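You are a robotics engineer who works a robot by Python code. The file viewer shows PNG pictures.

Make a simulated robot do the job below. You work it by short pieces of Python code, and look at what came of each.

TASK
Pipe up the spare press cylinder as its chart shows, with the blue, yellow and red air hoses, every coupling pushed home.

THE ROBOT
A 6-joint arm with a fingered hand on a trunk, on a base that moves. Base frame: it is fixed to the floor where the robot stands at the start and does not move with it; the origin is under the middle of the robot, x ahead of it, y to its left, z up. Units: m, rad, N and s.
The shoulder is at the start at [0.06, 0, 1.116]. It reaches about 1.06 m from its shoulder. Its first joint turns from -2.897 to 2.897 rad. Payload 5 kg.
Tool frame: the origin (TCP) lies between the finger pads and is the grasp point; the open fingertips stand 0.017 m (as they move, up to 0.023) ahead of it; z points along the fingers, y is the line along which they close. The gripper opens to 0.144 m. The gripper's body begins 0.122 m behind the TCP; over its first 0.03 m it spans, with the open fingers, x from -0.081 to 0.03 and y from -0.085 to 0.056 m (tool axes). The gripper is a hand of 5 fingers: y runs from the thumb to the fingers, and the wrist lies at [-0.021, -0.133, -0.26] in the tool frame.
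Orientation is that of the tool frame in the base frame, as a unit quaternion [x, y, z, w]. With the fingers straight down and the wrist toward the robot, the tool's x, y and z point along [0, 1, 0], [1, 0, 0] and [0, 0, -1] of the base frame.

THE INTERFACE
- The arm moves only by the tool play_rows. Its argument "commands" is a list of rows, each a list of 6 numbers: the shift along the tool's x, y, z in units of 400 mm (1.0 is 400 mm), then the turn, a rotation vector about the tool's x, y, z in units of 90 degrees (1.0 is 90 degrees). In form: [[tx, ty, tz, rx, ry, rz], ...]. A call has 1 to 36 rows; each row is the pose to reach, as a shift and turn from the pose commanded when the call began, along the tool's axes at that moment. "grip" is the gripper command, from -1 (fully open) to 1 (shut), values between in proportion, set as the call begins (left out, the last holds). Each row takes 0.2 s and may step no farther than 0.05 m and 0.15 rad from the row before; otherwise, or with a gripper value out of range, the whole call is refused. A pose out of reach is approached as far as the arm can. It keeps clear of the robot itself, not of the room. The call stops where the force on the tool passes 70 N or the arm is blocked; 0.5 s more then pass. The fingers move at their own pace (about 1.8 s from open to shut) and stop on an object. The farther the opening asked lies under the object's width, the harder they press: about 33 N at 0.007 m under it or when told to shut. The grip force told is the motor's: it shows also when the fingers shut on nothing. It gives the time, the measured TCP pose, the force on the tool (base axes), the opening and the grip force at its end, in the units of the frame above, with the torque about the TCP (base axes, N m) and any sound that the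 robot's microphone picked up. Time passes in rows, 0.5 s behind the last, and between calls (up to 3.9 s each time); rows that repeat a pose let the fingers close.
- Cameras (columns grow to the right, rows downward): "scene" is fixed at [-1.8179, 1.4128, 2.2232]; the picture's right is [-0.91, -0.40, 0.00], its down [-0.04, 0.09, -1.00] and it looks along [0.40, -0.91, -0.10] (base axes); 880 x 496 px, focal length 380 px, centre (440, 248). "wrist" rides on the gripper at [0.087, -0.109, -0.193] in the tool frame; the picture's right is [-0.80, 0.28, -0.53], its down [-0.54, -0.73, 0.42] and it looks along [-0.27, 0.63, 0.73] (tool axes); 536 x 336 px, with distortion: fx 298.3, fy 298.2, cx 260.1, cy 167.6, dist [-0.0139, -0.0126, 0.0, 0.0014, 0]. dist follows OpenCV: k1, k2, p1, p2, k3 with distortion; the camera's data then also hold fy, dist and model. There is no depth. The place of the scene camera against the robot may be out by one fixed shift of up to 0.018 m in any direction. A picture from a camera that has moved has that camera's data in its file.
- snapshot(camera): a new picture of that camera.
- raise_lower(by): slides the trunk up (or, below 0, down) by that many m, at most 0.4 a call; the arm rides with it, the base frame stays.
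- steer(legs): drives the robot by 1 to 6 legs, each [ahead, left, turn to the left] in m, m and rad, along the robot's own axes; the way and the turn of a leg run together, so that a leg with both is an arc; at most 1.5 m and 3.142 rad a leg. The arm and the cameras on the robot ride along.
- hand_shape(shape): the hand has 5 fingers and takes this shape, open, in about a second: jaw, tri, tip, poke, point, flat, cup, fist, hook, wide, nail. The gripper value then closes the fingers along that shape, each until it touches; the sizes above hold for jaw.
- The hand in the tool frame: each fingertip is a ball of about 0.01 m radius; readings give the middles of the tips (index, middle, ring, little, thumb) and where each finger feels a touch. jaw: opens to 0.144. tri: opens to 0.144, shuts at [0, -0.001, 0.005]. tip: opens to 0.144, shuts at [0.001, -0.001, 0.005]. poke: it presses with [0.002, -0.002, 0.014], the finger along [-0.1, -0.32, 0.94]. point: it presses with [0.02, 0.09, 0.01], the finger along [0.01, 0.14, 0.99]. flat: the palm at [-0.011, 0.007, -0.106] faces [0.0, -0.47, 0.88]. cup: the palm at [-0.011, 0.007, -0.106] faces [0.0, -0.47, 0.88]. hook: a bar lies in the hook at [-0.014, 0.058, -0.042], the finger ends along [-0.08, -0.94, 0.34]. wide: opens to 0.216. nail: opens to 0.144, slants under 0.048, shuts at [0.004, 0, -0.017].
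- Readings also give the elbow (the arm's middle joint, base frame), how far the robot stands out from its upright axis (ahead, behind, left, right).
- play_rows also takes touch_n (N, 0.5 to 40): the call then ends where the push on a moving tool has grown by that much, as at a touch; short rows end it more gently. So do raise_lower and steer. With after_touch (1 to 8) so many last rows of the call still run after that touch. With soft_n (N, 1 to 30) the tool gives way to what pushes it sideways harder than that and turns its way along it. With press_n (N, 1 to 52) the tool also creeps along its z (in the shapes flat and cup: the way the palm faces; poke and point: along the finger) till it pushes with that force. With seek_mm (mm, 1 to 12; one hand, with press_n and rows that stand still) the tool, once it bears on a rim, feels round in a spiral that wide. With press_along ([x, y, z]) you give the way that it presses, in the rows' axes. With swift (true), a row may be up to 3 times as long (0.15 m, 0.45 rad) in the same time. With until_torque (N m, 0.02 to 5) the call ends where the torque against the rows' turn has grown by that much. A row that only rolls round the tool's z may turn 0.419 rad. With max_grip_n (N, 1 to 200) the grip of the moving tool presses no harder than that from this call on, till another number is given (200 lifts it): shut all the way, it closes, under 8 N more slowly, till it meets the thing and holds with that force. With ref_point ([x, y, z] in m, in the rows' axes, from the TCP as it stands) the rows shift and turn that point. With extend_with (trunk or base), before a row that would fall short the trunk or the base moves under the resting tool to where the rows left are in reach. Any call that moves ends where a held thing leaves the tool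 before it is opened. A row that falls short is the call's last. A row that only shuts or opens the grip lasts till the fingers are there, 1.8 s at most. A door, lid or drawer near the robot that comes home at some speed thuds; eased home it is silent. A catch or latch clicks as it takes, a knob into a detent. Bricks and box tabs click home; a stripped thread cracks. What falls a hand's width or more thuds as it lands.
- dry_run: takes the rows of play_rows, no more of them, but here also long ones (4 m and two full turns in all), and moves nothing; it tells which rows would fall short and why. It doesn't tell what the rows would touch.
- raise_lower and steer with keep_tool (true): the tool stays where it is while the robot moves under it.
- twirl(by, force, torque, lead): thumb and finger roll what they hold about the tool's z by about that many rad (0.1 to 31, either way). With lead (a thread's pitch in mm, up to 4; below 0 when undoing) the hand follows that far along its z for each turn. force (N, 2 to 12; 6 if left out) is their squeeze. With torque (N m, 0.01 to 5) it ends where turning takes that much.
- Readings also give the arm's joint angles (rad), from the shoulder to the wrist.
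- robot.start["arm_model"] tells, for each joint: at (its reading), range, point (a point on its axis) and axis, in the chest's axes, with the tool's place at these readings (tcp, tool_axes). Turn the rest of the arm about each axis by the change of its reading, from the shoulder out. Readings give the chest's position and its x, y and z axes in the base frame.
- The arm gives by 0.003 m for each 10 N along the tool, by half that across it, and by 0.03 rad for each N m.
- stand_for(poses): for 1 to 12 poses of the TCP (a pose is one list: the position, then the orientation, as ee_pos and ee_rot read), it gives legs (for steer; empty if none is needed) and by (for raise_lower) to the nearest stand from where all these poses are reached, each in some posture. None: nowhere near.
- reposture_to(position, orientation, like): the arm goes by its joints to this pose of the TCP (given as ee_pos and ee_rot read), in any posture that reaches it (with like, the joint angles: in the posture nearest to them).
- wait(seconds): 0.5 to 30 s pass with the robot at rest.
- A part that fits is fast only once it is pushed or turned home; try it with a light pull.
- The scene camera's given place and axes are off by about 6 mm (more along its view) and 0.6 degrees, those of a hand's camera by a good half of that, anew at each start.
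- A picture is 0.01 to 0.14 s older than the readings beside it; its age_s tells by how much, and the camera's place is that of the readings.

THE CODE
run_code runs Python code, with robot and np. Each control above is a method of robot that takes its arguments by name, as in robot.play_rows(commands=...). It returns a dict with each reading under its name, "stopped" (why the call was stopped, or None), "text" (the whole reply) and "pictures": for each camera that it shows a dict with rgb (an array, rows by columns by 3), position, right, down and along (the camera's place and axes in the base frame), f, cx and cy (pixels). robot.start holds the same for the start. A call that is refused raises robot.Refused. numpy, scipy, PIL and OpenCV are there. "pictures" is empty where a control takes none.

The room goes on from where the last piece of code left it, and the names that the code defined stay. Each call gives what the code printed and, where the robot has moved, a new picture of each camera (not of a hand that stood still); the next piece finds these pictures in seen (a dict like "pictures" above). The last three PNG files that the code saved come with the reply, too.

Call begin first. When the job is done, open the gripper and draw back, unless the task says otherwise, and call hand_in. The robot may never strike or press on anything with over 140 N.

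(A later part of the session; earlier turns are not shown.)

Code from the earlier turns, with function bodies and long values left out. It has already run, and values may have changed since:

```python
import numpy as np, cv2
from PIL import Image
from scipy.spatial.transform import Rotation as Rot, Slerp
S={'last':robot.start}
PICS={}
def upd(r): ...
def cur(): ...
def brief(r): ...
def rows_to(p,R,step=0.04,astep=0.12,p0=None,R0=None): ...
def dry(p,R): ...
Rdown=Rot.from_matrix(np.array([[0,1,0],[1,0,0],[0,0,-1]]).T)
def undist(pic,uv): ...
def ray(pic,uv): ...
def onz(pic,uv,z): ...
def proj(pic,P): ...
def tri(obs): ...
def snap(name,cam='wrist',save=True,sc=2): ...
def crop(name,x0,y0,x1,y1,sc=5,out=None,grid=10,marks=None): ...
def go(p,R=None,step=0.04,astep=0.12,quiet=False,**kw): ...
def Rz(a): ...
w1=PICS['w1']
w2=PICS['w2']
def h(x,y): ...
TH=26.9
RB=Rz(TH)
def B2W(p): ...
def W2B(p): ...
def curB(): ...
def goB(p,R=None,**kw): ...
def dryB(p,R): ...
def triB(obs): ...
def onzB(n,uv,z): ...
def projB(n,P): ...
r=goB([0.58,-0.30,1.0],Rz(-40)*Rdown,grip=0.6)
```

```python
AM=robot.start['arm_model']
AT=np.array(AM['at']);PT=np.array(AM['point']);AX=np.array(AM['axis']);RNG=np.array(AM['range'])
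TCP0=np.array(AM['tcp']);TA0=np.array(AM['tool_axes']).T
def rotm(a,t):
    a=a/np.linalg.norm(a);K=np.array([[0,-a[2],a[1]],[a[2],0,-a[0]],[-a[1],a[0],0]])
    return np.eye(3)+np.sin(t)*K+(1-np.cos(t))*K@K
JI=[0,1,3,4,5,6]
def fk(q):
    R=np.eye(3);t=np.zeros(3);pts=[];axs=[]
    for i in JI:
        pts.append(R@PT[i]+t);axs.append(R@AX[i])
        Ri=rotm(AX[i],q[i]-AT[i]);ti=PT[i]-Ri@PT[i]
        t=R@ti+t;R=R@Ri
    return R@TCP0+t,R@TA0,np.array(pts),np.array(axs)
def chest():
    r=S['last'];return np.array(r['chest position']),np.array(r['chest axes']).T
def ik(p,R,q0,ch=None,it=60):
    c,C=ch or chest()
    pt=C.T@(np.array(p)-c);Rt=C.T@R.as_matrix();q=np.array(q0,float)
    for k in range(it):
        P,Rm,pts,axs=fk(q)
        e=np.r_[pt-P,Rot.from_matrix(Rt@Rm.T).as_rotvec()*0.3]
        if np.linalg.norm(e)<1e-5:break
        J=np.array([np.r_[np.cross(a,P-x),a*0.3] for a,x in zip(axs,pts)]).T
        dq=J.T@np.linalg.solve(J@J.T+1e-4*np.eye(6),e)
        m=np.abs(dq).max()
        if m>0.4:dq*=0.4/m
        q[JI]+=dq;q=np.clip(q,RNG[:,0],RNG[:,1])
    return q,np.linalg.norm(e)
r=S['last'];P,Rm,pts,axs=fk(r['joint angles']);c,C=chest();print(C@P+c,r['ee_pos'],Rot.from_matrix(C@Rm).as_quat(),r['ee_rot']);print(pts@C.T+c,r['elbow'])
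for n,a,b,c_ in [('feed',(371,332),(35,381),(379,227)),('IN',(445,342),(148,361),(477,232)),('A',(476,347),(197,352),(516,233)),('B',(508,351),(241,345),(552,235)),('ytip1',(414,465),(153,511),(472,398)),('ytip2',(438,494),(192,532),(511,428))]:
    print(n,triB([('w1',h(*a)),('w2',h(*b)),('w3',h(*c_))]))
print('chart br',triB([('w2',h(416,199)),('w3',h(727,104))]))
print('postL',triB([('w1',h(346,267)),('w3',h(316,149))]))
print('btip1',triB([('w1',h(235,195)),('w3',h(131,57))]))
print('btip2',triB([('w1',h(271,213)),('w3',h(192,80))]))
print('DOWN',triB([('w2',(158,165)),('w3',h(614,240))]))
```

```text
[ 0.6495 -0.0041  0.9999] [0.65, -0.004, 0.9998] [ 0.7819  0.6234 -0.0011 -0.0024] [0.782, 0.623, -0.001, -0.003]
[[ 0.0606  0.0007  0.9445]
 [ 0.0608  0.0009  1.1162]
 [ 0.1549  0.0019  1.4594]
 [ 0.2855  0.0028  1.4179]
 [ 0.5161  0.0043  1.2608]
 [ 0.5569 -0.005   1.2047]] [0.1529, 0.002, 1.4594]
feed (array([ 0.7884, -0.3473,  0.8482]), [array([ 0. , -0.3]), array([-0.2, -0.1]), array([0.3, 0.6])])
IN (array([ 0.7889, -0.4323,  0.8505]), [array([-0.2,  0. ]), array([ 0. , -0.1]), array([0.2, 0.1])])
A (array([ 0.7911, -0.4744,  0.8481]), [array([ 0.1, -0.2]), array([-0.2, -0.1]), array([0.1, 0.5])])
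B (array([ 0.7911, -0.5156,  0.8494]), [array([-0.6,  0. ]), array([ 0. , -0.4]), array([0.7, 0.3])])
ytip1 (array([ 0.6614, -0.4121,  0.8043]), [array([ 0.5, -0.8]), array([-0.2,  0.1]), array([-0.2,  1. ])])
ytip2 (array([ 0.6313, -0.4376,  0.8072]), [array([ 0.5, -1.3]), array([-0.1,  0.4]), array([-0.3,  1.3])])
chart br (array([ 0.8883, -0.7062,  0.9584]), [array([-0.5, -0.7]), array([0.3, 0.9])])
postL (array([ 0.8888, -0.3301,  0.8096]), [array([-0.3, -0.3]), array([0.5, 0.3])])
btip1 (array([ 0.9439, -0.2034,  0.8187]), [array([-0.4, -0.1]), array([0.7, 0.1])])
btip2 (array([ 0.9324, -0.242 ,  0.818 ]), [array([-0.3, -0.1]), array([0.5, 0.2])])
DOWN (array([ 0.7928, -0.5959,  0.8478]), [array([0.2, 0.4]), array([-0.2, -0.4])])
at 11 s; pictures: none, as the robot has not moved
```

```python
def box_d(P,lo,hi):
    d=np.maximum(np.array(lo)-P,P-np.array(hi)); return np.linalg.norm(np.maximum(d,0),axis=1)+np.minimum(d.max(1),0)
OB={'bench':([0.39,-1.35,0.74],[1.05,1.5,0.80]),'wall':([1.0,-2,0],[1.2,2,3]),'rwall':([-2,-1.5,0],[2,-1.31,3]),
 'pchart':([0.883,-0.72,0.955],[0.92,-0.295,1.19]),'postL':([0.885,-0.335,0.8],[0.92,-0.295,1.19]),'postR':([0.885,-0.72,0.8],[0.92,-0.68,1.19]),
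 'feed':([0.79,-0.378,0.8],[0.86,-0.316,0.885]),'gauge':([0.80,-0.373,0.88],[0.84,-0.32,0.935]),'valve':([0.79,-0.543,0.8],[0.85,-0.405,0.885]),'sol':([0.795,-0.52,0.88],[0.845,-0.46,0.91]),
 'cyl':([0.79,-0.715,0.8],[0.85,-0.575,0.88]),'wood':([0.585,-0.335,0.8],[0.64,-0.17,0.85]),'jig':([0.40,-0.25,0.8],[0.53,0.1,0.84])}
def ech_d(P):
    a=np.array([0.478,0.80]);b=np.array([0.635,1.095]);u=(b-a)/np.linalg.norm(b-a);nn=np.array([u[1],-u[0]])
    Q=np.c_[(P[:,[0,2]]-a)@u,P[:,1],(P[:,[0,2]]-a)@nn]
    return box_d(Q,[0,-0.93,-0.003],[np.linalg.norm(b-a),-0.474,0.008])
HAND=[((0,0.012,0.005),0.010),((0,-0.012,0.004),0.010),((0.003,0.03,-0.025),0.012),((0.006,0.048,-0.055),0.013),((0.01,0.04,-0.09),0.018),((0,-0.035,-0.02),0.013),((0,-0.055,-0.05),0.016),((0,-0.055,-0.09),0.028),
 ((-0.015,0.03,-0.06),0.015),((-0.04,0.025,-0.07),0.015),((-0.065,0.02,-0.08),0.015),((-0.06,0.0,-0.11),0.025),((-0.02,0.0,-0.11),0.035),((-0.045,-0.04,-0.145),0.035),((-0.005,-0.04,-0.145),0.038),((-0.021,-0.075,-0.185),0.045),
 ((0.087,-0.109,-0.193),0.028),((0.092,-0.122,-0.208),0.028),((0.04,-0.11,-0.21),0.03)]
HP=np.array([a for a,b in HAND]);HR=np.array([b for a,b in HAND])
def body_pts(q,ch=None):
    c,C=ch or chest();P,Rm,pts,axs=fk(q)
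    L=[];Rr=[];N=[]
    w=P+Rm@np.array([-0.021,-0.133,-0.26]);
    for nm,a,b,rad in [('upper',pts[1],pts[2],0.06),('fore',pts[2],pts[4],0.05),('wrist',pts[4],w,0.05),('wrist',pts[4],pts[5],0.05),('wrist2',w,pts[5],0.048)]:
        for t in np.linspace(0,1,8): L.append(a+(b-a)*t);Rr.append(rad);N.append(nm)
    H=P+HP@Rm.T
    L=np.r_[np.array(L),H];Rr=np.r_[Rr,HR];N+=['h%d'%i for i in range(len(HP))]
    return W2B(L@C.T+c),Rr,N
def clear(q,ch=None,skip=()):
    P,Rr,N=body_pts(q,ch);out=[]
    for k,(lo,hi) in OB.items():
        if k in skip: continue
        d=box_d(P,lo,hi)-Rr;i=d.argmin();out.append((round(float(d[i]),3),k,N[i]))
    d=ech_d(P)-Rr;i=d.argmin();out.append((round(float(d[i]),3),'echart',N[i]))
    return sorted(out)
def pathchk(poses,q0=None,ch=None,show=3,start=None):
    q=np.array(q0 if q0 is not None else S['last']['joint angles']);p0,R0=start or curB()
    for p,R in poses:
        best={};emax=0;dqm=0
        n=max(2,int(np.linalg.norm(np.array(p)-p0)/0.02),int((R0.inv()*R).magnitude()/0.06))
        for t in np.linspace(0,1,n+1)[1:]:
            qn,e=ik(B2W(p0+(np.array(p)-p0)*t),RB*R0*Rot.from_rotvec((R0.inv()*R).as_rotvec()*t),q,ch);emax=max(emax,e);dqm=max(dqm,np.abs(qn-q).max());q=qn
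            for d,k,nm in clear(q,ch):
                if k not in best or d<best[k][0]:best[k]=(d,k,nm)
        print(np.round(p,3),'err %.4f dq %.2f'%(emax,dqm),'q',q.round(2),sorted(best.values())[:show]);p0,R0=np.array(p),R
    return q
def Rt(yaw,tilt=0,roll=0):
    # yaw: direction of tool x in bench frame (0 = into the bench); tilt: about tool y, >0 leans the hand back from tool x; roll about tool x
    return Rz(yaw-90)*Rdown*Rot.from_euler('x',roll,degrees=True)*Rot.from_euler('y',tilt,degrees=True)
print(Rt(0,20).as_matrix(), Rt(0,0,15).as_matrix())
def chB(xb,yb,hd,z=1.116): 
    w=B2W([xb,yb,z]); return w,Rz(hd+TH).as_matrix()
for base in [(0.003,0,-26.9),(0.0,-0.2,-26.9),(0.03,-0.2,-20),(0.03,-0.3,-20)]:
    ch=chB(*base);print('base',base)
    for p,R in [((0.765,-0.347,0.849),Rt(0)),((0.765,-0.515,0.849),Rt(0)),((0.765,-0.69,0.849),Rt(0)),((0.91,-0.203,0.815),Rt(0,20))]:
        for q0 in ([0,0.3,0,1.7,-0.5,1,0],[0,0.3,0,1.7,0.5,-1,0]):
            q,e=ik(B2W(p),RB*R,q0,ch);print(p,q.round(2),round(e,4),clear(q,ch)[:4])
```

```text
[[ 0.9397  0.      0.342 ]
 [ 0.     -1.      0.    ]
 [ 0.342   0.     -0.9397]] [[ 1.      0.     -0.    ]
 [ 0.     -0.9659  0.2588]
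 [ 0.     -0.2588 -0.9659]]
base (0.003, 0, -26.9)
(0.765, -0.347, 0.849) [-0.2   1.06  0.    0.97 -1.07  1.24  1.32] 0.0 [(0.01, 'feed', 'h2'), (0.011, 'gauge', 'h4'), (0.016, 'valve', 'h3'), (0.034, 'bench', 'h0')]
(0.765, -0.347, 0.849) [-0.2   1.06  0.    0.97  2.75 -1.24 -1.14] 0.0 [(0.01, 'feed', 'h2'), (0.011, 'gauge', 'h4'), (0.016, 'valve', 'h3'), (0.034, 'bench', 'h0')]
(0.765, -0.515, 0.849) [ 0.01  1.52  0.    0.12 -1.02  1.46  0.8 ] 0.0051 [(0.003, 'pchart', 'h17'), (0.014, 'valve', 'h2'), (0.017, 'sol', 'h7'), (0.023, 'cyl', 'h3')]
(0.765, -0.515, 0.849) [ 0.01  1.51  0.    0.13  2.86 -1.45 -1.51] 0.0188 [(0.005, 'pchart', 'h17'), (0.025, 'cyl', 'h2'), (0.025, 'valve', 'h5'), (0.026, 'sol', 'h7')]
(0.765, -0.69, 0.849) [ 0.19  1.49  0.    0.18 -0.82  1.19  0.73] 0.095 [(-0.029, 'echart', 'fore'), (0.03, 'bench', 'h0'), (0.059, 'cyl', 'h2'), (0.071, 'valve', 'h6')]
(0.765, -0.69, 0.849) [ 0.19  1.33  0.    0.48  2.75 -1.11 -1.74] 0.1034 [(-0.033, 'echart', 'wrist'), (0.043, 'bench', 'h1'), (0.085, 'pchart', 'h17'), (0.09, 'cyl', 'h3')]
(0.91, -0.203, 0.815) [-0.41  1.3   0.    0.66 -1.1   1.13  1.72] 0.0 [(0.0, 'bench', 'h0'), (0.031, 'postL', 'h3'), (0.046, 'wall', 'h16'), (0.056, 'pchart', 'h4')]
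(0.91, -0.203, 0.815) [-0.41  1.3   0.    0.66  2.66 -1.13 -0.81] 0.0 [(0.0, 'bench', 'h0'), (0.031, 'postL', 'h3'), (0.046, 'wall', 'h16'), (0.056, 'pchart', 'h4')]
base (0.0, -0.2, -26.9)
(0.765, -0.347, 0.849) [-0.49  0.98  0.    1.11 -1.1   1.38  1.53] 0.0 [(0.01, 'feed', 'h2'), (0.011, 'gauge', 'h4'), (0.016, 'valve', 'h3'), (0.034, 'bench', 'h0')]
(0.765, -0.347, 0.849) [-0.49  0.98  0.    1.12  2.82 -1.38 -0.83] 0.0 [(0.01, 'feed', 'h2'), (0.011, 'gauge', 'h4'), (0.016, 'valve', 'h3'), (0.034, 'bench', 'h0')]
(0.765, -0.515, 0.849) [-0.25  1.04  0.    1.01 -1.08  1.26  1.36] 0.0 [(-0.002, 'pchart', 'h17'), (0.01, 'valve', 'h2'), (0.014, 'sol', 'h7'), (0.02, 'cyl', 'h3')]
(0.765, -0.515, 0.849) [-0.25  1.04  0.    1.01  2.76 -1.26 -1.09] 0.0 [(-0.002, 'pchart', 'h17'), (0.01, 'valve', 'h2'), (0.014, 'sol', 'h7'), (0.02, 'cyl', 'h3')]
(0.765, -0.69, 0.849) [-0.02  1.38  0.    0.38 -1.02  1.37  0.93] 0.0 [(-0.026, 'echart', 'fore'), (-0.002, 'pchart', 'h17'), (0.011, 'cyl', 'h2'), (0.034, 'bench', 'h0')]
(0.765, -0.69, 0.849) [-0.02  1.38  0.    0.38  2.86 -1.37 -1.44] 0.0126 [(-0.026, 'echart', 'fore'), (-0.001, 'pchart', 'h17'), (0.015, 'cyl', 'h5'), (0.038, 'bench', 'h0')]
(0.91, -0.203, 0.815) [-0.68  1.48  0.    0.33 -1.18  1.48  1.68] 0.0 [(0.0, 'bench', 'h0'), (0.031, 'postL', 'h3'), (0.046, 'wall', 'h16'), (0.056, 'pchart', 'h4')]
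(0.91, -0.203, 0.815) [-0.68  1.47  0.    0.33  2.82 -1.48 -0.6 ] 0.0 [(0.0, 'bench', 'h0'), (0.031, 'postL', 'h3'), (0.046, 'wall', 'h16'), (0.056, 'pchart', 'h4')]
base (0.03, -0.2, -20)
(0.765, -0.347, 0.849) [-0.36  0.88  0.    1.29 -1.1   1.3   1.61] 0.0 [(0.01, 'feed', 'h2'), (0.011, 'gauge', 'h4'), (0.016, 'valve', 'h3'), (0.034, 'bench', 'h0')]
(0.765, -0.347, 0.849) [-0.36  0.88  0.    1.29  2.77 -1.3  -0.81] 0.0 [(0.01, 'feed', 'h2'), (0.011, 'gauge', 'h4'), (0.016, 'valve', 'h3'), (0.034, 'bench', 'h0')]
(0.765, -0.515, 0.849) [-0.11  0.94  0.    1.19 -1.09  1.17  1.44] 0.0 [(-0.002, 'pchart', 'h17'), (0.01, 'valve', 'h2'), (0.014, 'sol', 'h7'), (0.02, 'cyl', 'h3')]
(0.765, -0.515, 0.849) [-0.11  0.94  0.    1.19  2.69 -1.17 -1.06] 0.0 [(-0.002, 'pchart', 'h17'), (0.01, 'valve', 'h2'), (0.014, 'sol', 'h7'), (0.02, 'cyl', 'h3')]
(0.765, -0.69, 0.849) [ 0.12  1.17  0.    0.76 -1.01  1.17  1.1 ] 0.0 [(-0.005, 'echart', 'fore'), (-0.002, 'pchart', 'h17'), (0.011, 'cyl', 'h2'), (0.034, 'bench', 'h0')]
(0.765, -0.69, 0.849) [ 0.12  1.17  0.    0.76  2.77 -1.17 -1.4 ] 0.0 [(-0.005, 'echart', 'fore'), (-0.002, 'pchart', 'h17'), (0.011, 'cyl', 'h2'), (0.034, 'bench', 'h0')]
(0.91, -0.203, 0.815) [-0.56  1.22  0.    0.81 -1.17  1.28  1.93] 0.0 [(0.0, 'bench', 'h0'), (0.031, 'postL', 'h3'), (0.046, 'wall', 'h16'), (0.056, 'pchart', 'h4')]
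(0.91, -0.203, 0.815) [-0.56  1.22  0.    0.81  2.68 -1.28 -0.5 ] 0.0 [(0.0, 'bench', 'h0'), (0.031, 'postL', 'h3'), (0.046, 'wall', 'h16'), (0.056, 'pchart', 'h4')]
base (0.03, -0.3, -20)
(0.765, -0.347, 0.849) [-0.51  0.91  0.    1.25 -1.1   1.42  1.65] 0.0 [(0.01, 'feed', 'h2'), (0.011, 'gauge', 'h4'), (0.016, 'valve', 'h3'), (0.034, 'bench', 'h0')]
(0.765, -0.347, 0.849) [-0.51  0.91  0.    1.25  2.86 -1.42 -0.67] 0.0 [(0.01, 'feed', 'h2'), (0.011, 'gauge', 'h4'), (0.016, 'valve', 'h3'), (0.034, 'bench', 'h0')]
(0.765, -0.515, 0.849) [-0.26  0.89  0.    1.28 -1.1   1.23  1.56] 0.0 [(-0.002, 'pchart', 'h17'), (0.01, 'valve', 'h2'), (0.014, 'sol', 'h7'), (0.02, 'cyl', 'h3')]
(0.765, -0.515, 0.849) [-0.26  0.89  0.    1.28  2.72 -1.23 -0.9 ] 0.0 [(-0.002, 'pchart', 'h17'), (0.01, 'valve', 'h2'), (0.014, 'sol', 'h7'), (0.02, 'cyl', 'h3')]
(0.765, -0.69, 0.849) [-0.    1.01  0.    1.06 -1.06  1.14  1.32] 0.0 [(-0.002, 'pchart', 'h17'), (0.01, 'echart', 'fore'), (0.011, 'cyl', 'h2'), (0.034, 'bench', 'h0')]
(0.765, -0.69, 0.849) [-0.    1.01  0.    1.06  2.7  -1.14 -1.2 ] 0.0 [(-0.002, 'pchart', 'h17'), (0.01, 'echart', 'fore'), (0.011, 'cyl', 'h2'), (0.034, 'bench', 'h0')]
(0.91, -0.203, 0.815) [-0.69  1.39  0.    0.5  -1.2   1.52  1.82] 0.0 [(0.0, 'bench', 'h0'), (0.031, 'postL', 'h3'), (0.046, 'wall', 'h16'), (0.056, 'pchart', 'h4')]
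(0.91, -0.203, 0.815) [-0.69  1.39  0.    0.5   2.83 -1.52 -0.44] 0.0 [(0.0, 'bench', 'h0'), (0.031, 'postL', 'h3'), (0.046, 'wall', 'h16'), (0.056, 'pchart', 'h4')]
at 11 s; pictures: none, as the robot has not moved
```

```python
for uv in [(0,139),(150,158),(300,182)]: print(onzB('w0',uv,0.80))
print(onzB('w3',h(880,541),0.8),onzB('w3',h(700,657),0.8), onzB('w3',h(0,18),0.8),onzB('w3',h(280,72),0.8))
views=[((0.66,-0.34,0.93),Rz(-40)*Rdown),((0.68,-0.38,0.97),Rz(-70)*Rdown),((0.70,-0.42,1.0),Rt(0,20)),((0.70,-0.36,1.2),Rt(0,20)),((0.72,-0.58,1.22),Rt(0,20))]
pathchk(views)
```

```text
[ 0.3989 -0.2717  0.8   ]
[ 0.4106 -0.5165  0.8   ]
[ 0.414  -0.9222  0.8   ]
[ 0.4226 -0.9115  0.8   ] [ 0.4186 -0.5603  0.8   ] [ 0.9791 -0.1257  0.8   ] [ 0.9784 -0.3168  0.8   ]
[ 0.66 -0.34  0.93] err 0.0000 dq 0.07 q [-0.01  0.48  0.    1.75 -0.57  0.36  0.56] [(0.063, 'echart', 'h10'), (0.067, 'wood', 'h1'), (0.098, 'gauge', 'h3')]
[ 0.68 -0.38  0.97] err 0.0000 dq 0.12 q [-0.07  0.58  0.    1.48 -0.94  0.86  1.05] [(0.038, 'echart', 'h10'), (0.072, 'wood', 'h1'), (0.1, 'gauge', 'h3')]
[ 0.7  -0.42  1.  ] err 0.0000 dq 0.07 q [-0.02  0.54  0.    1.52 -0.98  0.74  1.59] [(0.018, 'echart', 'h9'), (0.11, 'gauge', 'h1'), (0.119, 'sol', 'h0')]
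[ 0.7  -0.36  1.2 ] err 0.0000 dq 0.05 q [-0.11  0.36  0.    1.3  -0.91  1.19  1.2 ] [(0.02, 'echart', 'h9'), (0.121, 'gauge', 'h1'), (0.135, 'sol', 'h0')]
[ 0.72 -0.58  1.22] err 0.0078 dq 0.20 q [ 0.18  0.93  0.    0.34 -0.75  1.44  0.64] [(0.122, 'echart', 'h0'), (0.155, 'pchart', 'h0'), (0.175, 'postL', 'h1')]
at 11 s; pictures: none, as the robot has not moved
```

```python
r=goB((0.66,-0.34,0.93),Rz(-40)*Rdown); snap('w4')
r=goB((0.70,-0.36,0.99),Rz(-70)*Rdown); snap('w5')
im=seen['scene']['rgb']
p=snap('s1','scene',save=False); crop('s1',100,300,260,460,6)
```

```text
t 12.1 stop None pos [0.7405, -0.0058, 0.9313] rot [0.782, 0.623, -0.002, -0.004] F [0.0, -0.5, 0.1] T [0.01, -0.01, -0.02] gap 0.0284 gf 0.1 q [-0.003, 0.478, 0.0, 1.745, -0.532, 0.37, 0.511]
    joints allow a turn about the tool's z of : [1.92, 0.0]
t 13.6 stop None pos [0.7895, -0.0051, 0.9909] rot [0.919, 0.395, 0.005, 0.005] F [0.7, -0.2, -0.5] T [0.0, 0.01, 0.01] gap 0.0284 gf 0.0 q [-0.117, 0.586, 0.0, 1.422, -0.955, 0.937, 1.049]
    joints allow a turn about the tool's z of : [1.047, -0.524]
at 14 s; pictures: scene, wrist, w4.png, w5.png, s1_c.png
```

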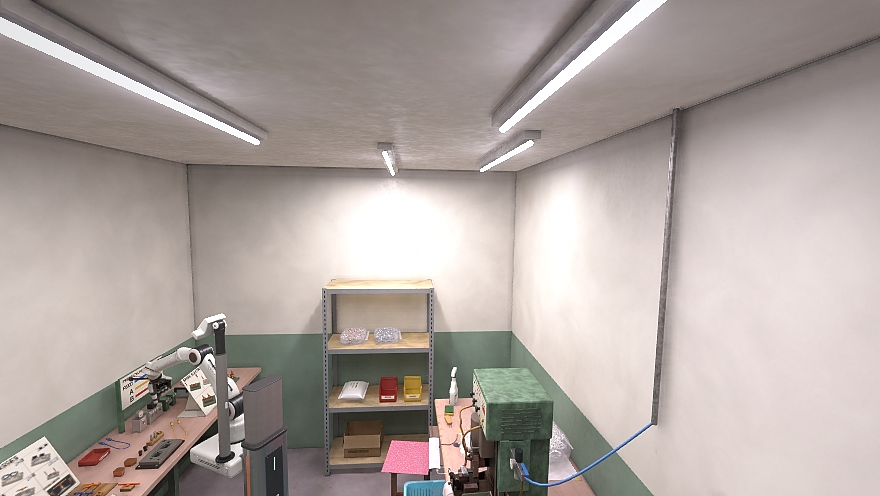

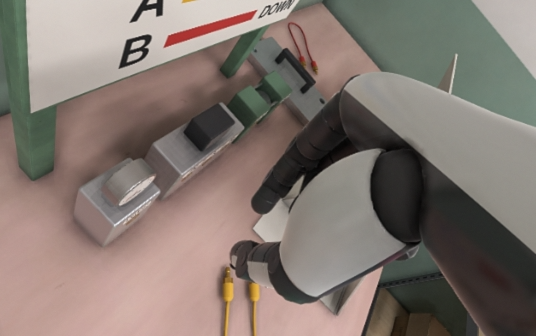

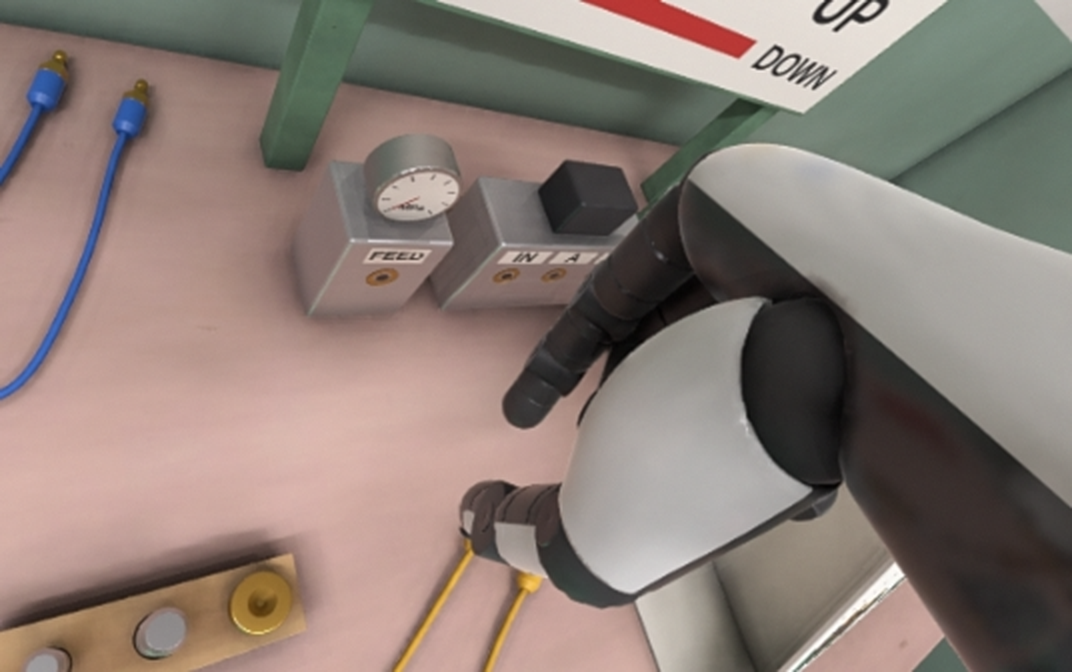

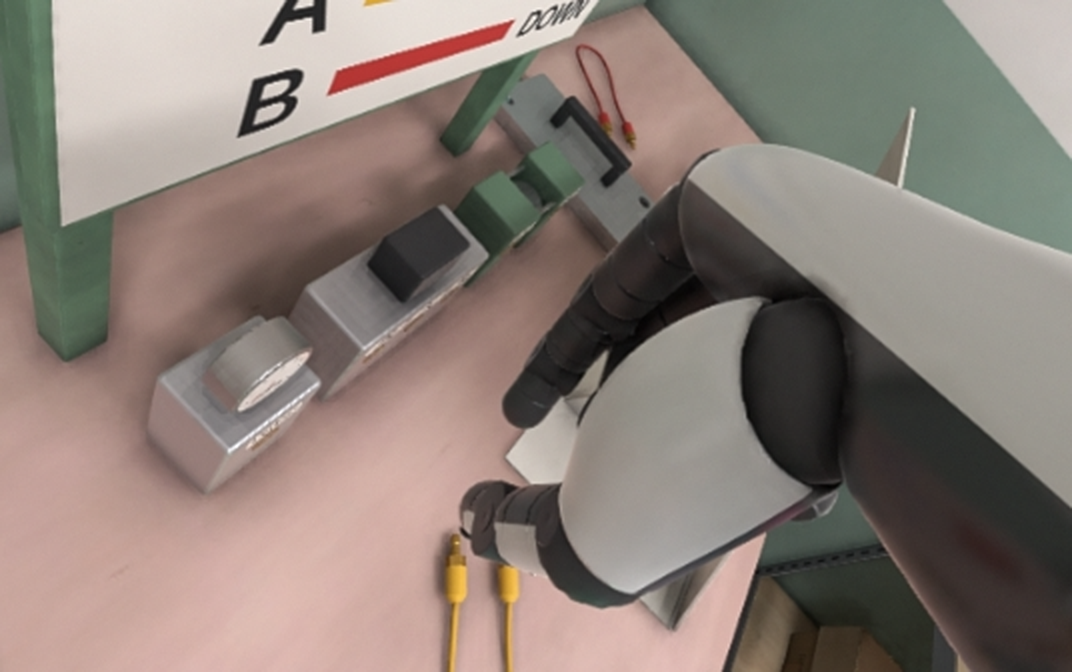

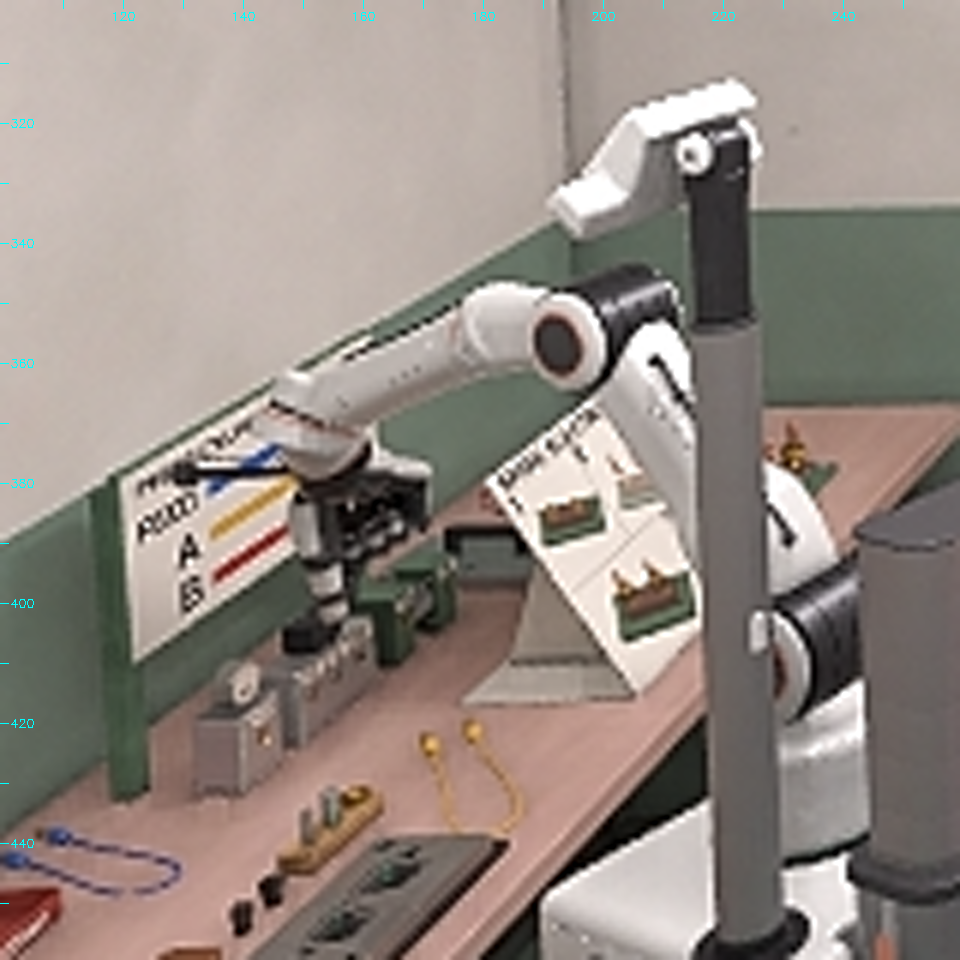

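```python
print('ech tr',triB([('w0',(352,52)),('w5',h(913,108))]))
print('red1',triB([('w2',h(511,286)),('w5',h(612,139))]))
print('stand',triB([('w1',h(476,461)),('w2',h(238,478)),('w5',h(506,457))]))
r=goB((0.60,-0.30,1.18),Rz(-60)*Rdown)
r=upd(robot.raise_lower(by=0.06)); brief(r)
def steer_to(xb,yb,hd,**kw):
    x,y,th=S['last']['robot x, y, heading']
    w=B2W([xb,yb,0]);d=Rz(np.degrees(th)).inv().apply(w-np.array([x,y,0]));dt=np.radians(hd+TH)-th
    legs=[]
    if np.linalg.norm(d)>0.005: legs.append([d[0],d[1],0])
    if abs(dt)>0.01: legs.append([0,0,dt])
    r=upd(robot.steer(legs=legs,**kw));brief(r);x,y,th=r['robot x, y, heading'];print('base',W2B([x,y,0]),np.degrees(th)-TH,r['stands out'],r['chest position']);return r
r=steer_to(0.0,0.0,0)
snap('w6')
```

```text
ech tr (array([ 0.6436, -0.9125,  1.0701]), [array([-1.1,  1.1]), array([ 1.4, -1.7])])
red1 (array([ 0.8293, -0.9173,  0.8111]), [array([-0.1,  0.6]), array([-0.1, -0.8])])
stand (array([ 0.6678, -0.4878,  0.8041]), [array([ 0.1, -0.1]), array([-0.4,  0.7]), array([-0.1, -0.8])])
t 15.2 stop None pos [0.6727, 0.002, 1.1786] rot [0.879, 0.476, 0.003, 0.001] F [-0.1, -0.8, -0.7] T [-0.01, 0.04, 0.0] gap 0.0284 gf 0.1 q [-0.115, 0.112, 0.0, 1.611, -0.792, 1.112, 0.586]
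    joints allow a turn about the tool's z of : [1.396, -2.443]
t 16.5 stop None pos [0.6732, 0.0026, 1.2372] rot [0.879, 0.477, 0.001, -0.001] F [-0.4, 0.2, 0.4] T [0.0, -0.02, 0.04] gap 0.0284 gf 0.1 q [-0.113, 0.115, 0.0, 1.599, -0.791, 1.124, 0.574]
t 18.2 stop None pos [0.6012, 0.3017, 1.2384] rot [0.747, 0.665, 0.0, 0.001] F [0.6, 0.1, 0.1] T [0.01, 0.01, 0.0] gap 0.0284 gf 0.1 q [-0.115, 0.117, 0.0, 1.599, -0.794, 1.126, 0.576]
base [ 0.005  -0.0024  0.    ] -0.42934986495596306 [0.734, 0.319, 0.319, 0.319] [0.0007, 0.0018, 1.1741]
at 18 s; pictures: scene, wrist, w6.png
```

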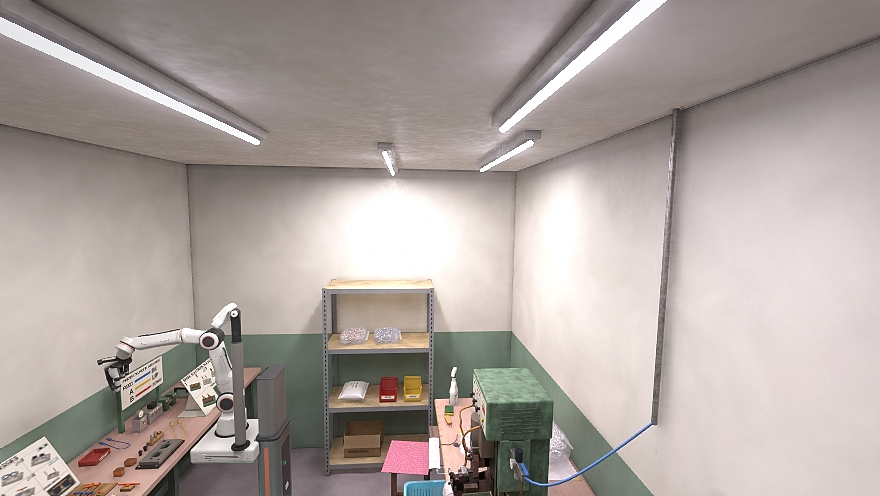

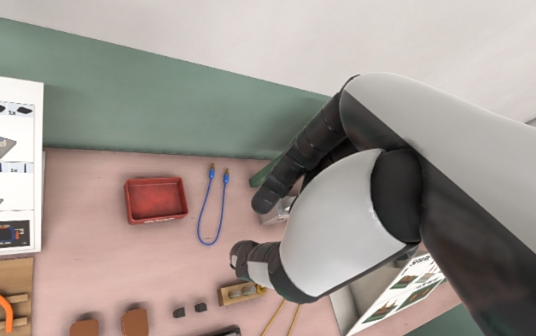

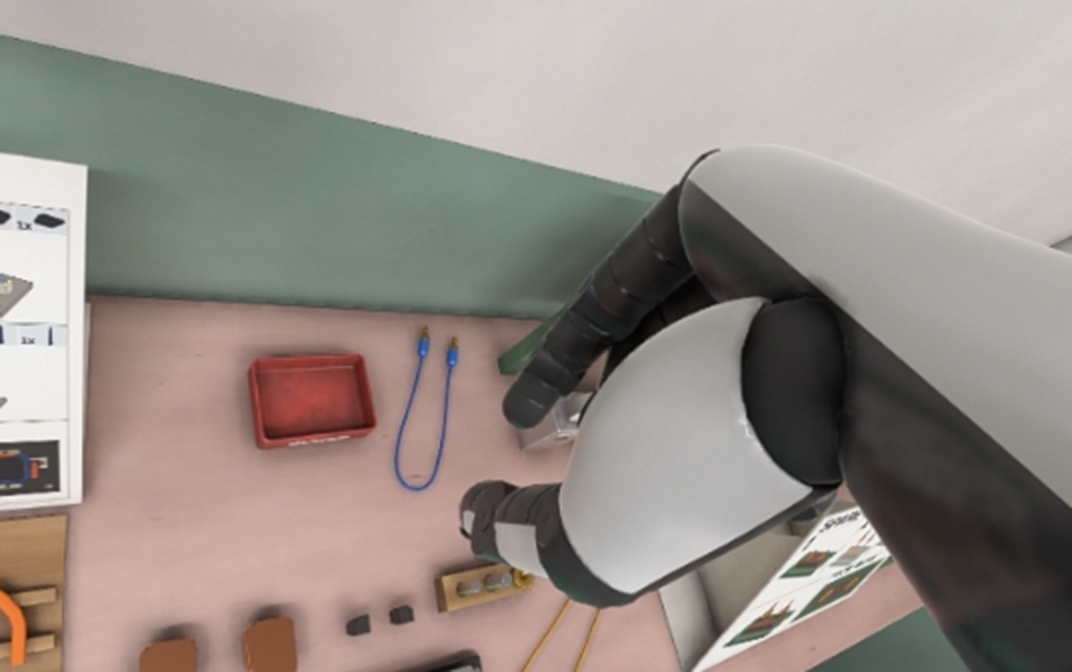

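```python
r=steer_to(0.055,-0.33,0)
snap('w7')
print(curB()[0])
views=[((0.72,-0.62,1.20),Rz(-35)*Rdown),((0.74,-0.66,1.16),Rz(-35)*Rdown),((0.72,-0.62,1.16),Rt(0,25)),((0.76,-0.62,1.1),Rt(0,25))]
pathchk(views)
```

```text
t 20.5 stop None pos [0.7948, 0.0299, 1.2399] rot [0.748, 0.663, 0.0, -0.001] F [-0.2, 0.6, 0.0] T [-0.02, 0.01, 0.0] gap 0.0284 gf 0.0 q [-0.113, 0.115, 0.0, 1.599, -0.791, 1.126, 0.574]
base [ 0.0483 -0.3281  0.    ] -0.6585329830082927 [0.733, 0.319, 0.319, 0.319] [0.1925, -0.2695, 1.1727]
[ 0.7223 -0.3329  1.2399]
[ 0.72 -0.62  1.2 ] err 0.0000 dq 0.05 q [ 0.43  0.27  0.    1.5  -0.37  0.86  0.02] [(0.115, 'echart', 'h1'), (0.124, 'pchart', 'h3'), (0.13, 'postR', 'h3')]
[ 0.74 -0.66  1.16] err 0.0000 dq 0.04 q [ 0.48  0.39  0.    1.43 -0.32  0.79 -0.02] [(0.09, 'pchart', 'h3'), (0.092, 'postR', 'h3'), (0.099, 'echart', 'h1')]
[ 0.72 -0.62  1.16] err 0.0000 dq 0.11 q [ 0.31  0.21  0.    1.75 -1.    0.84  1.66] [(0.093, 'echart', 'h1'), (0.094, 'pchart', 'h3'), (0.096, 'postR', 'h3')]
[ 0.76 -0.62  1.1 ] err 0.0000 dq 0.05 q [ 0.28  0.37  0.    1.69 -1.07  0.78  1.81] [(0.044, 'echart', 'h10'), (0.111, 'pchart', 'h0'), (0.122, 'postR', 'h0')]
at 20 s; pictures: scene, wrist, w7.png
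```

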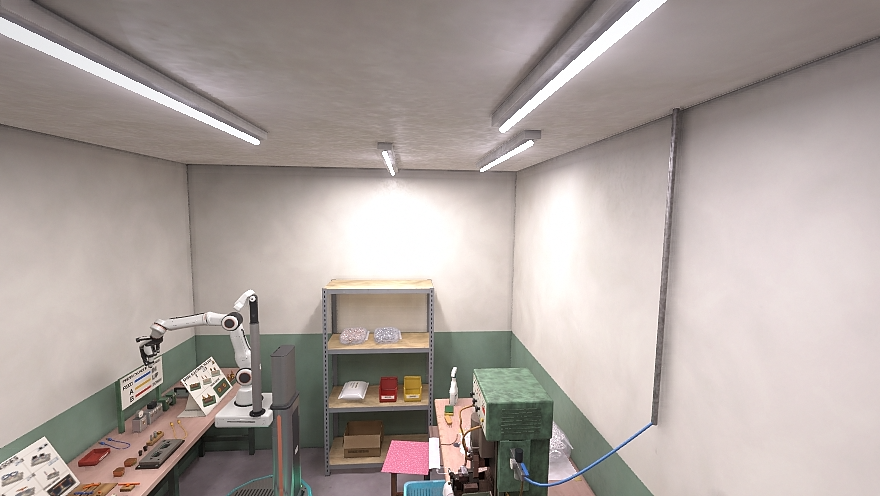

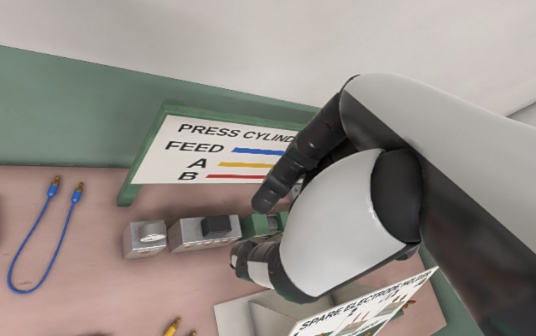

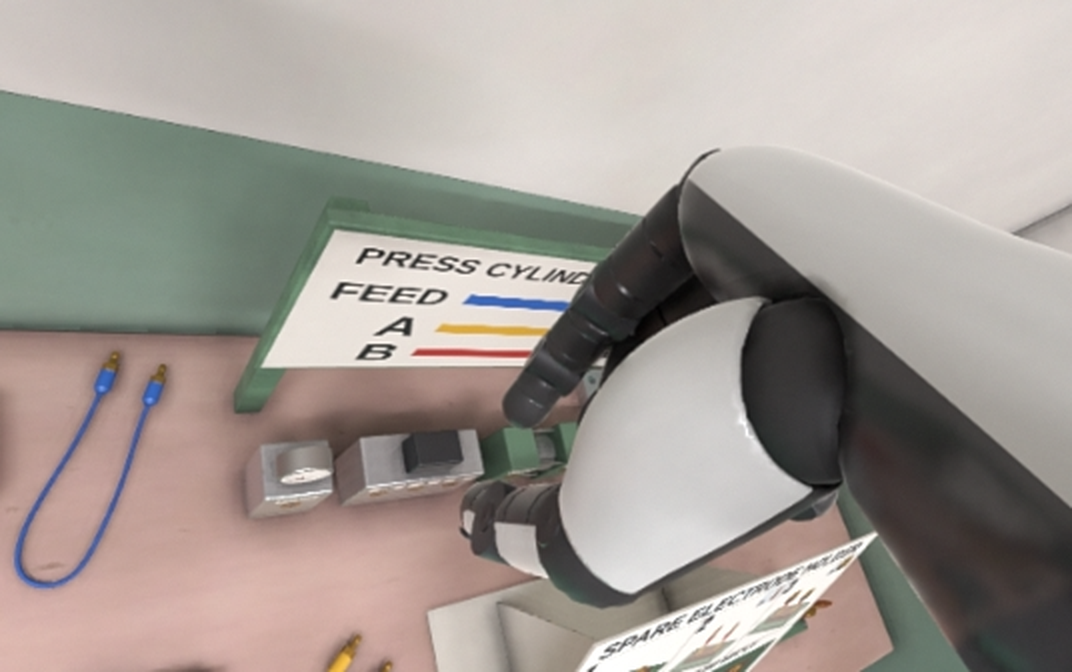

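```python
w=PICS['w7'];p,R=w['ee']
CAMP=R.inv().apply(w['position']-p);CAMR=R.inv().as_matrix()@np.array([w['right'],w['down'],w['along']]).T
print(CAMP,CAMR.T)
print('ech tr',triB([('w0',(352,52)),('w5',h(913,108)),('w7',h(877,533))]))
print('pch tl',triB([('w1',h(466,20)),('w7',h(334,231))]),triB([('w1',h(463,4)),('w7',h(334,199))]))
print('pch bl',triB([('w1',h(367,192)),('w7',h(262,367)),('w5',h(62,226))]))
def camview(p,R,T):
    c=np.array(p)+R.apply(CAMP);Q=(np.array(T).reshape(-1,3)-c)@(R.as_matrix()@CAMR)
    return c,np.c_[260.1+298.3*Q[:,0]/Q[:,2],167.6+298.3*Q[:,1]/Q[:,2]],Q[:,2]
def los(c,T):
    P=c+(np.array(T)-c)*np.linspace(0,0.9,60)[:,None];return ech_d(P).min()
rng=np.random.default_rng(0)
def search(T,n=20000,maxang=70,minclear=0.04,prange=((0.5,0.85),(-0.8,-0.2),(0.86,1.2)),Rc=None):
    T=np.array(T);out=[];Rc=Rc or Rz(-50)*Rdown
    for i in range(n):
        v=rng.normal(size=3);v*=np.radians(maxang)*rng.random()**(1/3)/np.linalg.norm(v);R=Rot.from_rotvec(v)*Rc
        p=np.array([rng.uniform(*a) for a in prange]);c,uv,z=camview(p,R,T)
        if z.min()<0.05 or uv.min()<20 or uv[:,1].max()>315 or uv[:,0].max()>500:continue
        if not np.all((uv[:,0]<215)|(uv[:,1]<55)|((uv[:,0]<300)&(uv[:,1]<100))):continue
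        d=c-T;dist=np.linalg.norm(d,axis=1);sc=np.min(-d[:,0]/dist/z)
        if min(los(c,t) for t in T)<0.008: continue
        H=p+R.apply(HP)
        if min((ech_d(H)-HR).min(),min((box_d(H,*o)-HR).min() for o in OB.values()))<minclear:continue
        out.append((sc,p,R,c,uv))
    out.sort(key=lambda a:-a[0]);res=[]
    for sc,p,R,c,uv in out[:40]:
        q,e=ik(B2W(p),RB*R,S['last']['joint angles'])
        if e<1e-3 and clear(q)[0][0]>minclear: res.append((sc,p,R,c,uv,q))
    for sc,p,R,c,uv,q in res[:8]: print(round(sc,2),p,(R*Rc.inv()).as_rotvec(degrees=True).round(0),'cam',c.round(2),uv.round(0).tolist(),q.round(2),clear(q)[0])
    return res
res=search([(0.79,-0.596,0.849),(0.79,-0.69,0.849)],40000)
```

```text
[ 0.0858 -0.1106 -0.1898] [[-0.7968  0.2832 -0.5339]
 [-0.5415 -0.7266  0.4229]
 [-0.2681  0.626   0.7323]]
ech tr (array([ 0.6426, -0.9101,  1.069 ]), [array([-2. ,  1.3]), array([ 1. , -0.6]), array([ 1.5, -0.9])])
pch tl (array([ 0.8697, -0.2994,  1.164 ]), [array([-0.7, -0.4]), array([1. , 0.3])]) (array([ 0.896 , -0.3027,  1.1582]), [array([-0.2, -0.1]), array([0.3, 0.1])])
pch bl (array([ 0.8747, -0.3026,  0.9598]), [array([-0.1,  0. ]), array([0.1, 0.2]), array([-0.5, -0.7])])
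1.28 [ 0.5313 -0.5158  1.0371] [-61.  -1.   8.] cam [ 0.5  -0.28  1.01] [[21.0, 97.0], [64.0, 135.0]] [-0.24  0.4   0.    2.53 -2.42  1.82  1.72] (0.043, 'echart', 'h3')
1.27 [ 0.5109 -0.6606  1.0298] [ 41.   6. -40.] cam [ 0.57 -0.7   1.25] [[21.0, 127.0], [59.0, 61.0]] [ 0.85  0.34  0.    1.79 -0.15  1.14  0.38] (0.06, 'echart', 'h0')
1.17 [ 0.79   -0.69    1.0462] [-23.   3.  64.] cam [ 0.64 -0.58  1.18] [[63.0, 183.0], [119.0, 250.0]] [ 0.55  0.6   0.    1.45  0.58  0.51 -1.62] (0.043, 'pchart', 'h3')
1.16 [ 0.5037 -0.5982  1.0673] [ 46.   7. -45.] cam [ 0.56 -0.66  1.29] [[48.0, 89.0], [73.0, 22.0]] [ 0.8   0.2   0.    1.89 -0.16  1.26  0.49] (0.084, 'echart', 'h0')
1.14 [ 0.761  -0.7911  1.0999] [-13.  -8.  68.] cam [ 0.59 -0.73  1.25] [[33.0, 162.0], [84.0, 220.0]] [ 0.8   0.82  0.    0.98  0.52  1.15 -1.86] (0.058, 'echart', 'h6')
1.14 [ 0.5087 -0.4713  1.0203] [-65.  15.   7.] cam [ 0.5  -0.24  0.97] [[70.0, 32.0], [95.0, 74.0]] [-0.41  0.51  0.    2.38 -2.15  1.9   1.41] (0.048, 'echart', 'h2')
1.11 [ 0.7357 -0.7806  0.9411] [ 7. 16. 55.] cam [ 0.68 -0.7   1.16] [[105.0, 75.0], [183.0, 137.0]] [ 0.68  1.17  0.    0.61 -0.09  1.33 -1.26] (0.046, 'echart', 'h15')
1.03 [ 0.7838 -0.6671  1.0919] [-20.  -4.  57.] cam [ 0.63 -0.55  1.23] [[54.0, 244.0], [118.0, 293.0]] [ 0.56  0.48  0.    1.56  0.77  0.49 -1.62] (0.052, 'pchart', 'h3')
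at 20 s; pictures: none, as the robot has not moved
```

```python
def snap(name,cam='wrist',save=True,sc=2):
    r=robot.snapshot(camera=cam); upd(r); p=dict(r['pictures'][cam]); p['ee']=cur(); p['q']=S['last']['joint angles']; p['tips']=S['last']['fingertips']; PICS[name]=p
    if save: Image.fromarray(p['rgb']).resize((p['rgb'].shape[1]*sc,p['rgb'].shape[0]*sc),Image.LANCZOS).save(name+'.png')
    return p
r=robot.snapshot(camera='wrist');print(r.keys(), r.get('ee_pos'), r['pictures']['wrist']['position'],PICS['w7']['position'])
for n in ['w1','w2','w3','w4','w5','w6','w7']:
    w=PICS[n];p,R=w['ee'];print(n,R.inv().apply(w['position']-p))
Rc=Rz(-50)*Rdown
def RV(*v): return Rot.from_rotvec(v,degrees=True)
views=[((0.72,-0.60,1.20),RV(-10,0,30)*Rc),((0.765,-0.68,1.09),RV(-22,0,58)*Rc),((0.76,-0.78,1.12),RV(-13,-8,60)*Rc)]
pathchk(views)
for p,R in views: print(camview(p,R,[(0.79,-0.596,0.849),(0.79,-0.69,0.849)])[:2])
```

```text
dict_keys(['stopped', 'text', 'taken', 'pictures']) None [0.6956 0.1281 1.43  ] [0.6956 0.1281 1.43  ]
w1 [ 0.0871 -0.1102 -0.1929]
w2 [ 0.0871 -0.1084 -0.1917]
w3 [ 0.0878 -0.1096 -0.1921]
w4 [ 0.087  -0.1079 -0.1913]
w5 [ 0.0868 -0.1105 -0.1907]
w6 [ 0.0863 -0.1093 -0.1927]
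w7 [ 0.0858 -0.1106 -0.1898]
[ 0.72 -0.6   1.2 ] err 0.0000 dq 0.08 q [ 0.4   0.18  0.    1.65 -0.28  0.65 -0.21] [(0.113, 'echart', 'h1'), (0.124, 'pchart', 'h3'), (0.145, 'postL', 'h2')]
[ 0.765 -0.68   1.09 ] err 0.0000 dq 0.20 q [ 0.56  0.46  0.    1.58  0.65  0.47 -1.57] [(0.056, 'echart', 'h6'), (0.069, 'pchart', 'h3'), (0.076, 'postR', 'h3')]
[ 0.76 -0.78  1.12] err 0.0000 dq 0.11 q [ 0.77  0.69  0.    1.15  0.58  0.97 -1.72] [(0.058, 'echart', 'h6'), (0.07, 'pchart', 'h3'), (0.073, 'postR', 'h3')]
(array([ 0.6374, -0.4521,  1.364 ]), array([[111.8638, 247.8377],
       [165.6366, 256.9782]]))
(array([ 0.6132, -0.5593,  1.2243]), array([[ 58.0935, 203.6847],
       [115.9801, 256.9167]]))
(array([ 0.5977, -0.6949,  1.2685]), array([[  9.2541, 188.7905],
       [ 71.6716, 240.196 ]]))
at 20 s; pictures: none, as the robot has not moved
```

```python
for i,(p,R) in enumerate(views):
    r=goB(p,R); snap('w%d'%(8+i))
    w=PICS['w%d'%(8+i)];pp,RR=w['ee'];print(RR.inv().apply(w['position']-pp), curB()[0])
```

```text
t 23.0 stop None pos [0.9121, -0.2088, 1.1984] rot [0.66, 0.746, -0.01, 0.084] F [0.4, -0.4, 0.0] T [-0.04, 0.01, 0.0] gap 0.0284 gf 0.1 q [0.401, 0.178, 0.0, 1.658, -0.281, 0.644, -0.204]
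    joints allow a turn about the tool's z of : [2.094, -1.745]
[ 0.0861 -0.1096 -0.1907] [ 0.7189 -0.5989  1.1984]
t 24.6 stop None pos [0.9928, -0.2641, 1.0916] rot [0.451, 0.873, -0.021, 0.183] F [-0.7, 0.2, -0.3] T [-0.05, -0.02, 0.01] gap 0.0284 gf 0.0 q [0.565, 0.456, 0.0, 1.58, 0.649, 0.468, -1.573]
    joints allow a turn about the tool's z of : [0.175, -1.396]
[ 0.0874 -0.1106 -0.1917] [ 0.7659 -0.6847  1.0916]
t 25.7 stop None pos [1.0285, -0.3512, 1.119] rot [0.439, 0.889, 0.054, 0.115] F [0.3, -0.4, -0.6] T [-0.01, 0.0, 0.0] gap 0.0284 gf 0.1 q [0.771, 0.684, 0.0, 1.162, 0.588, 0.967, -1.723]
    joints allow a turn about the tool's z of : [0.524, -0.524]
[ 0.0856 -0.1099 -0.1931] [ 0.7583 -0.7785  1.119 ]
at 26 s; pictures: scene, wrist, w8.png, w9.png, w10.png
```

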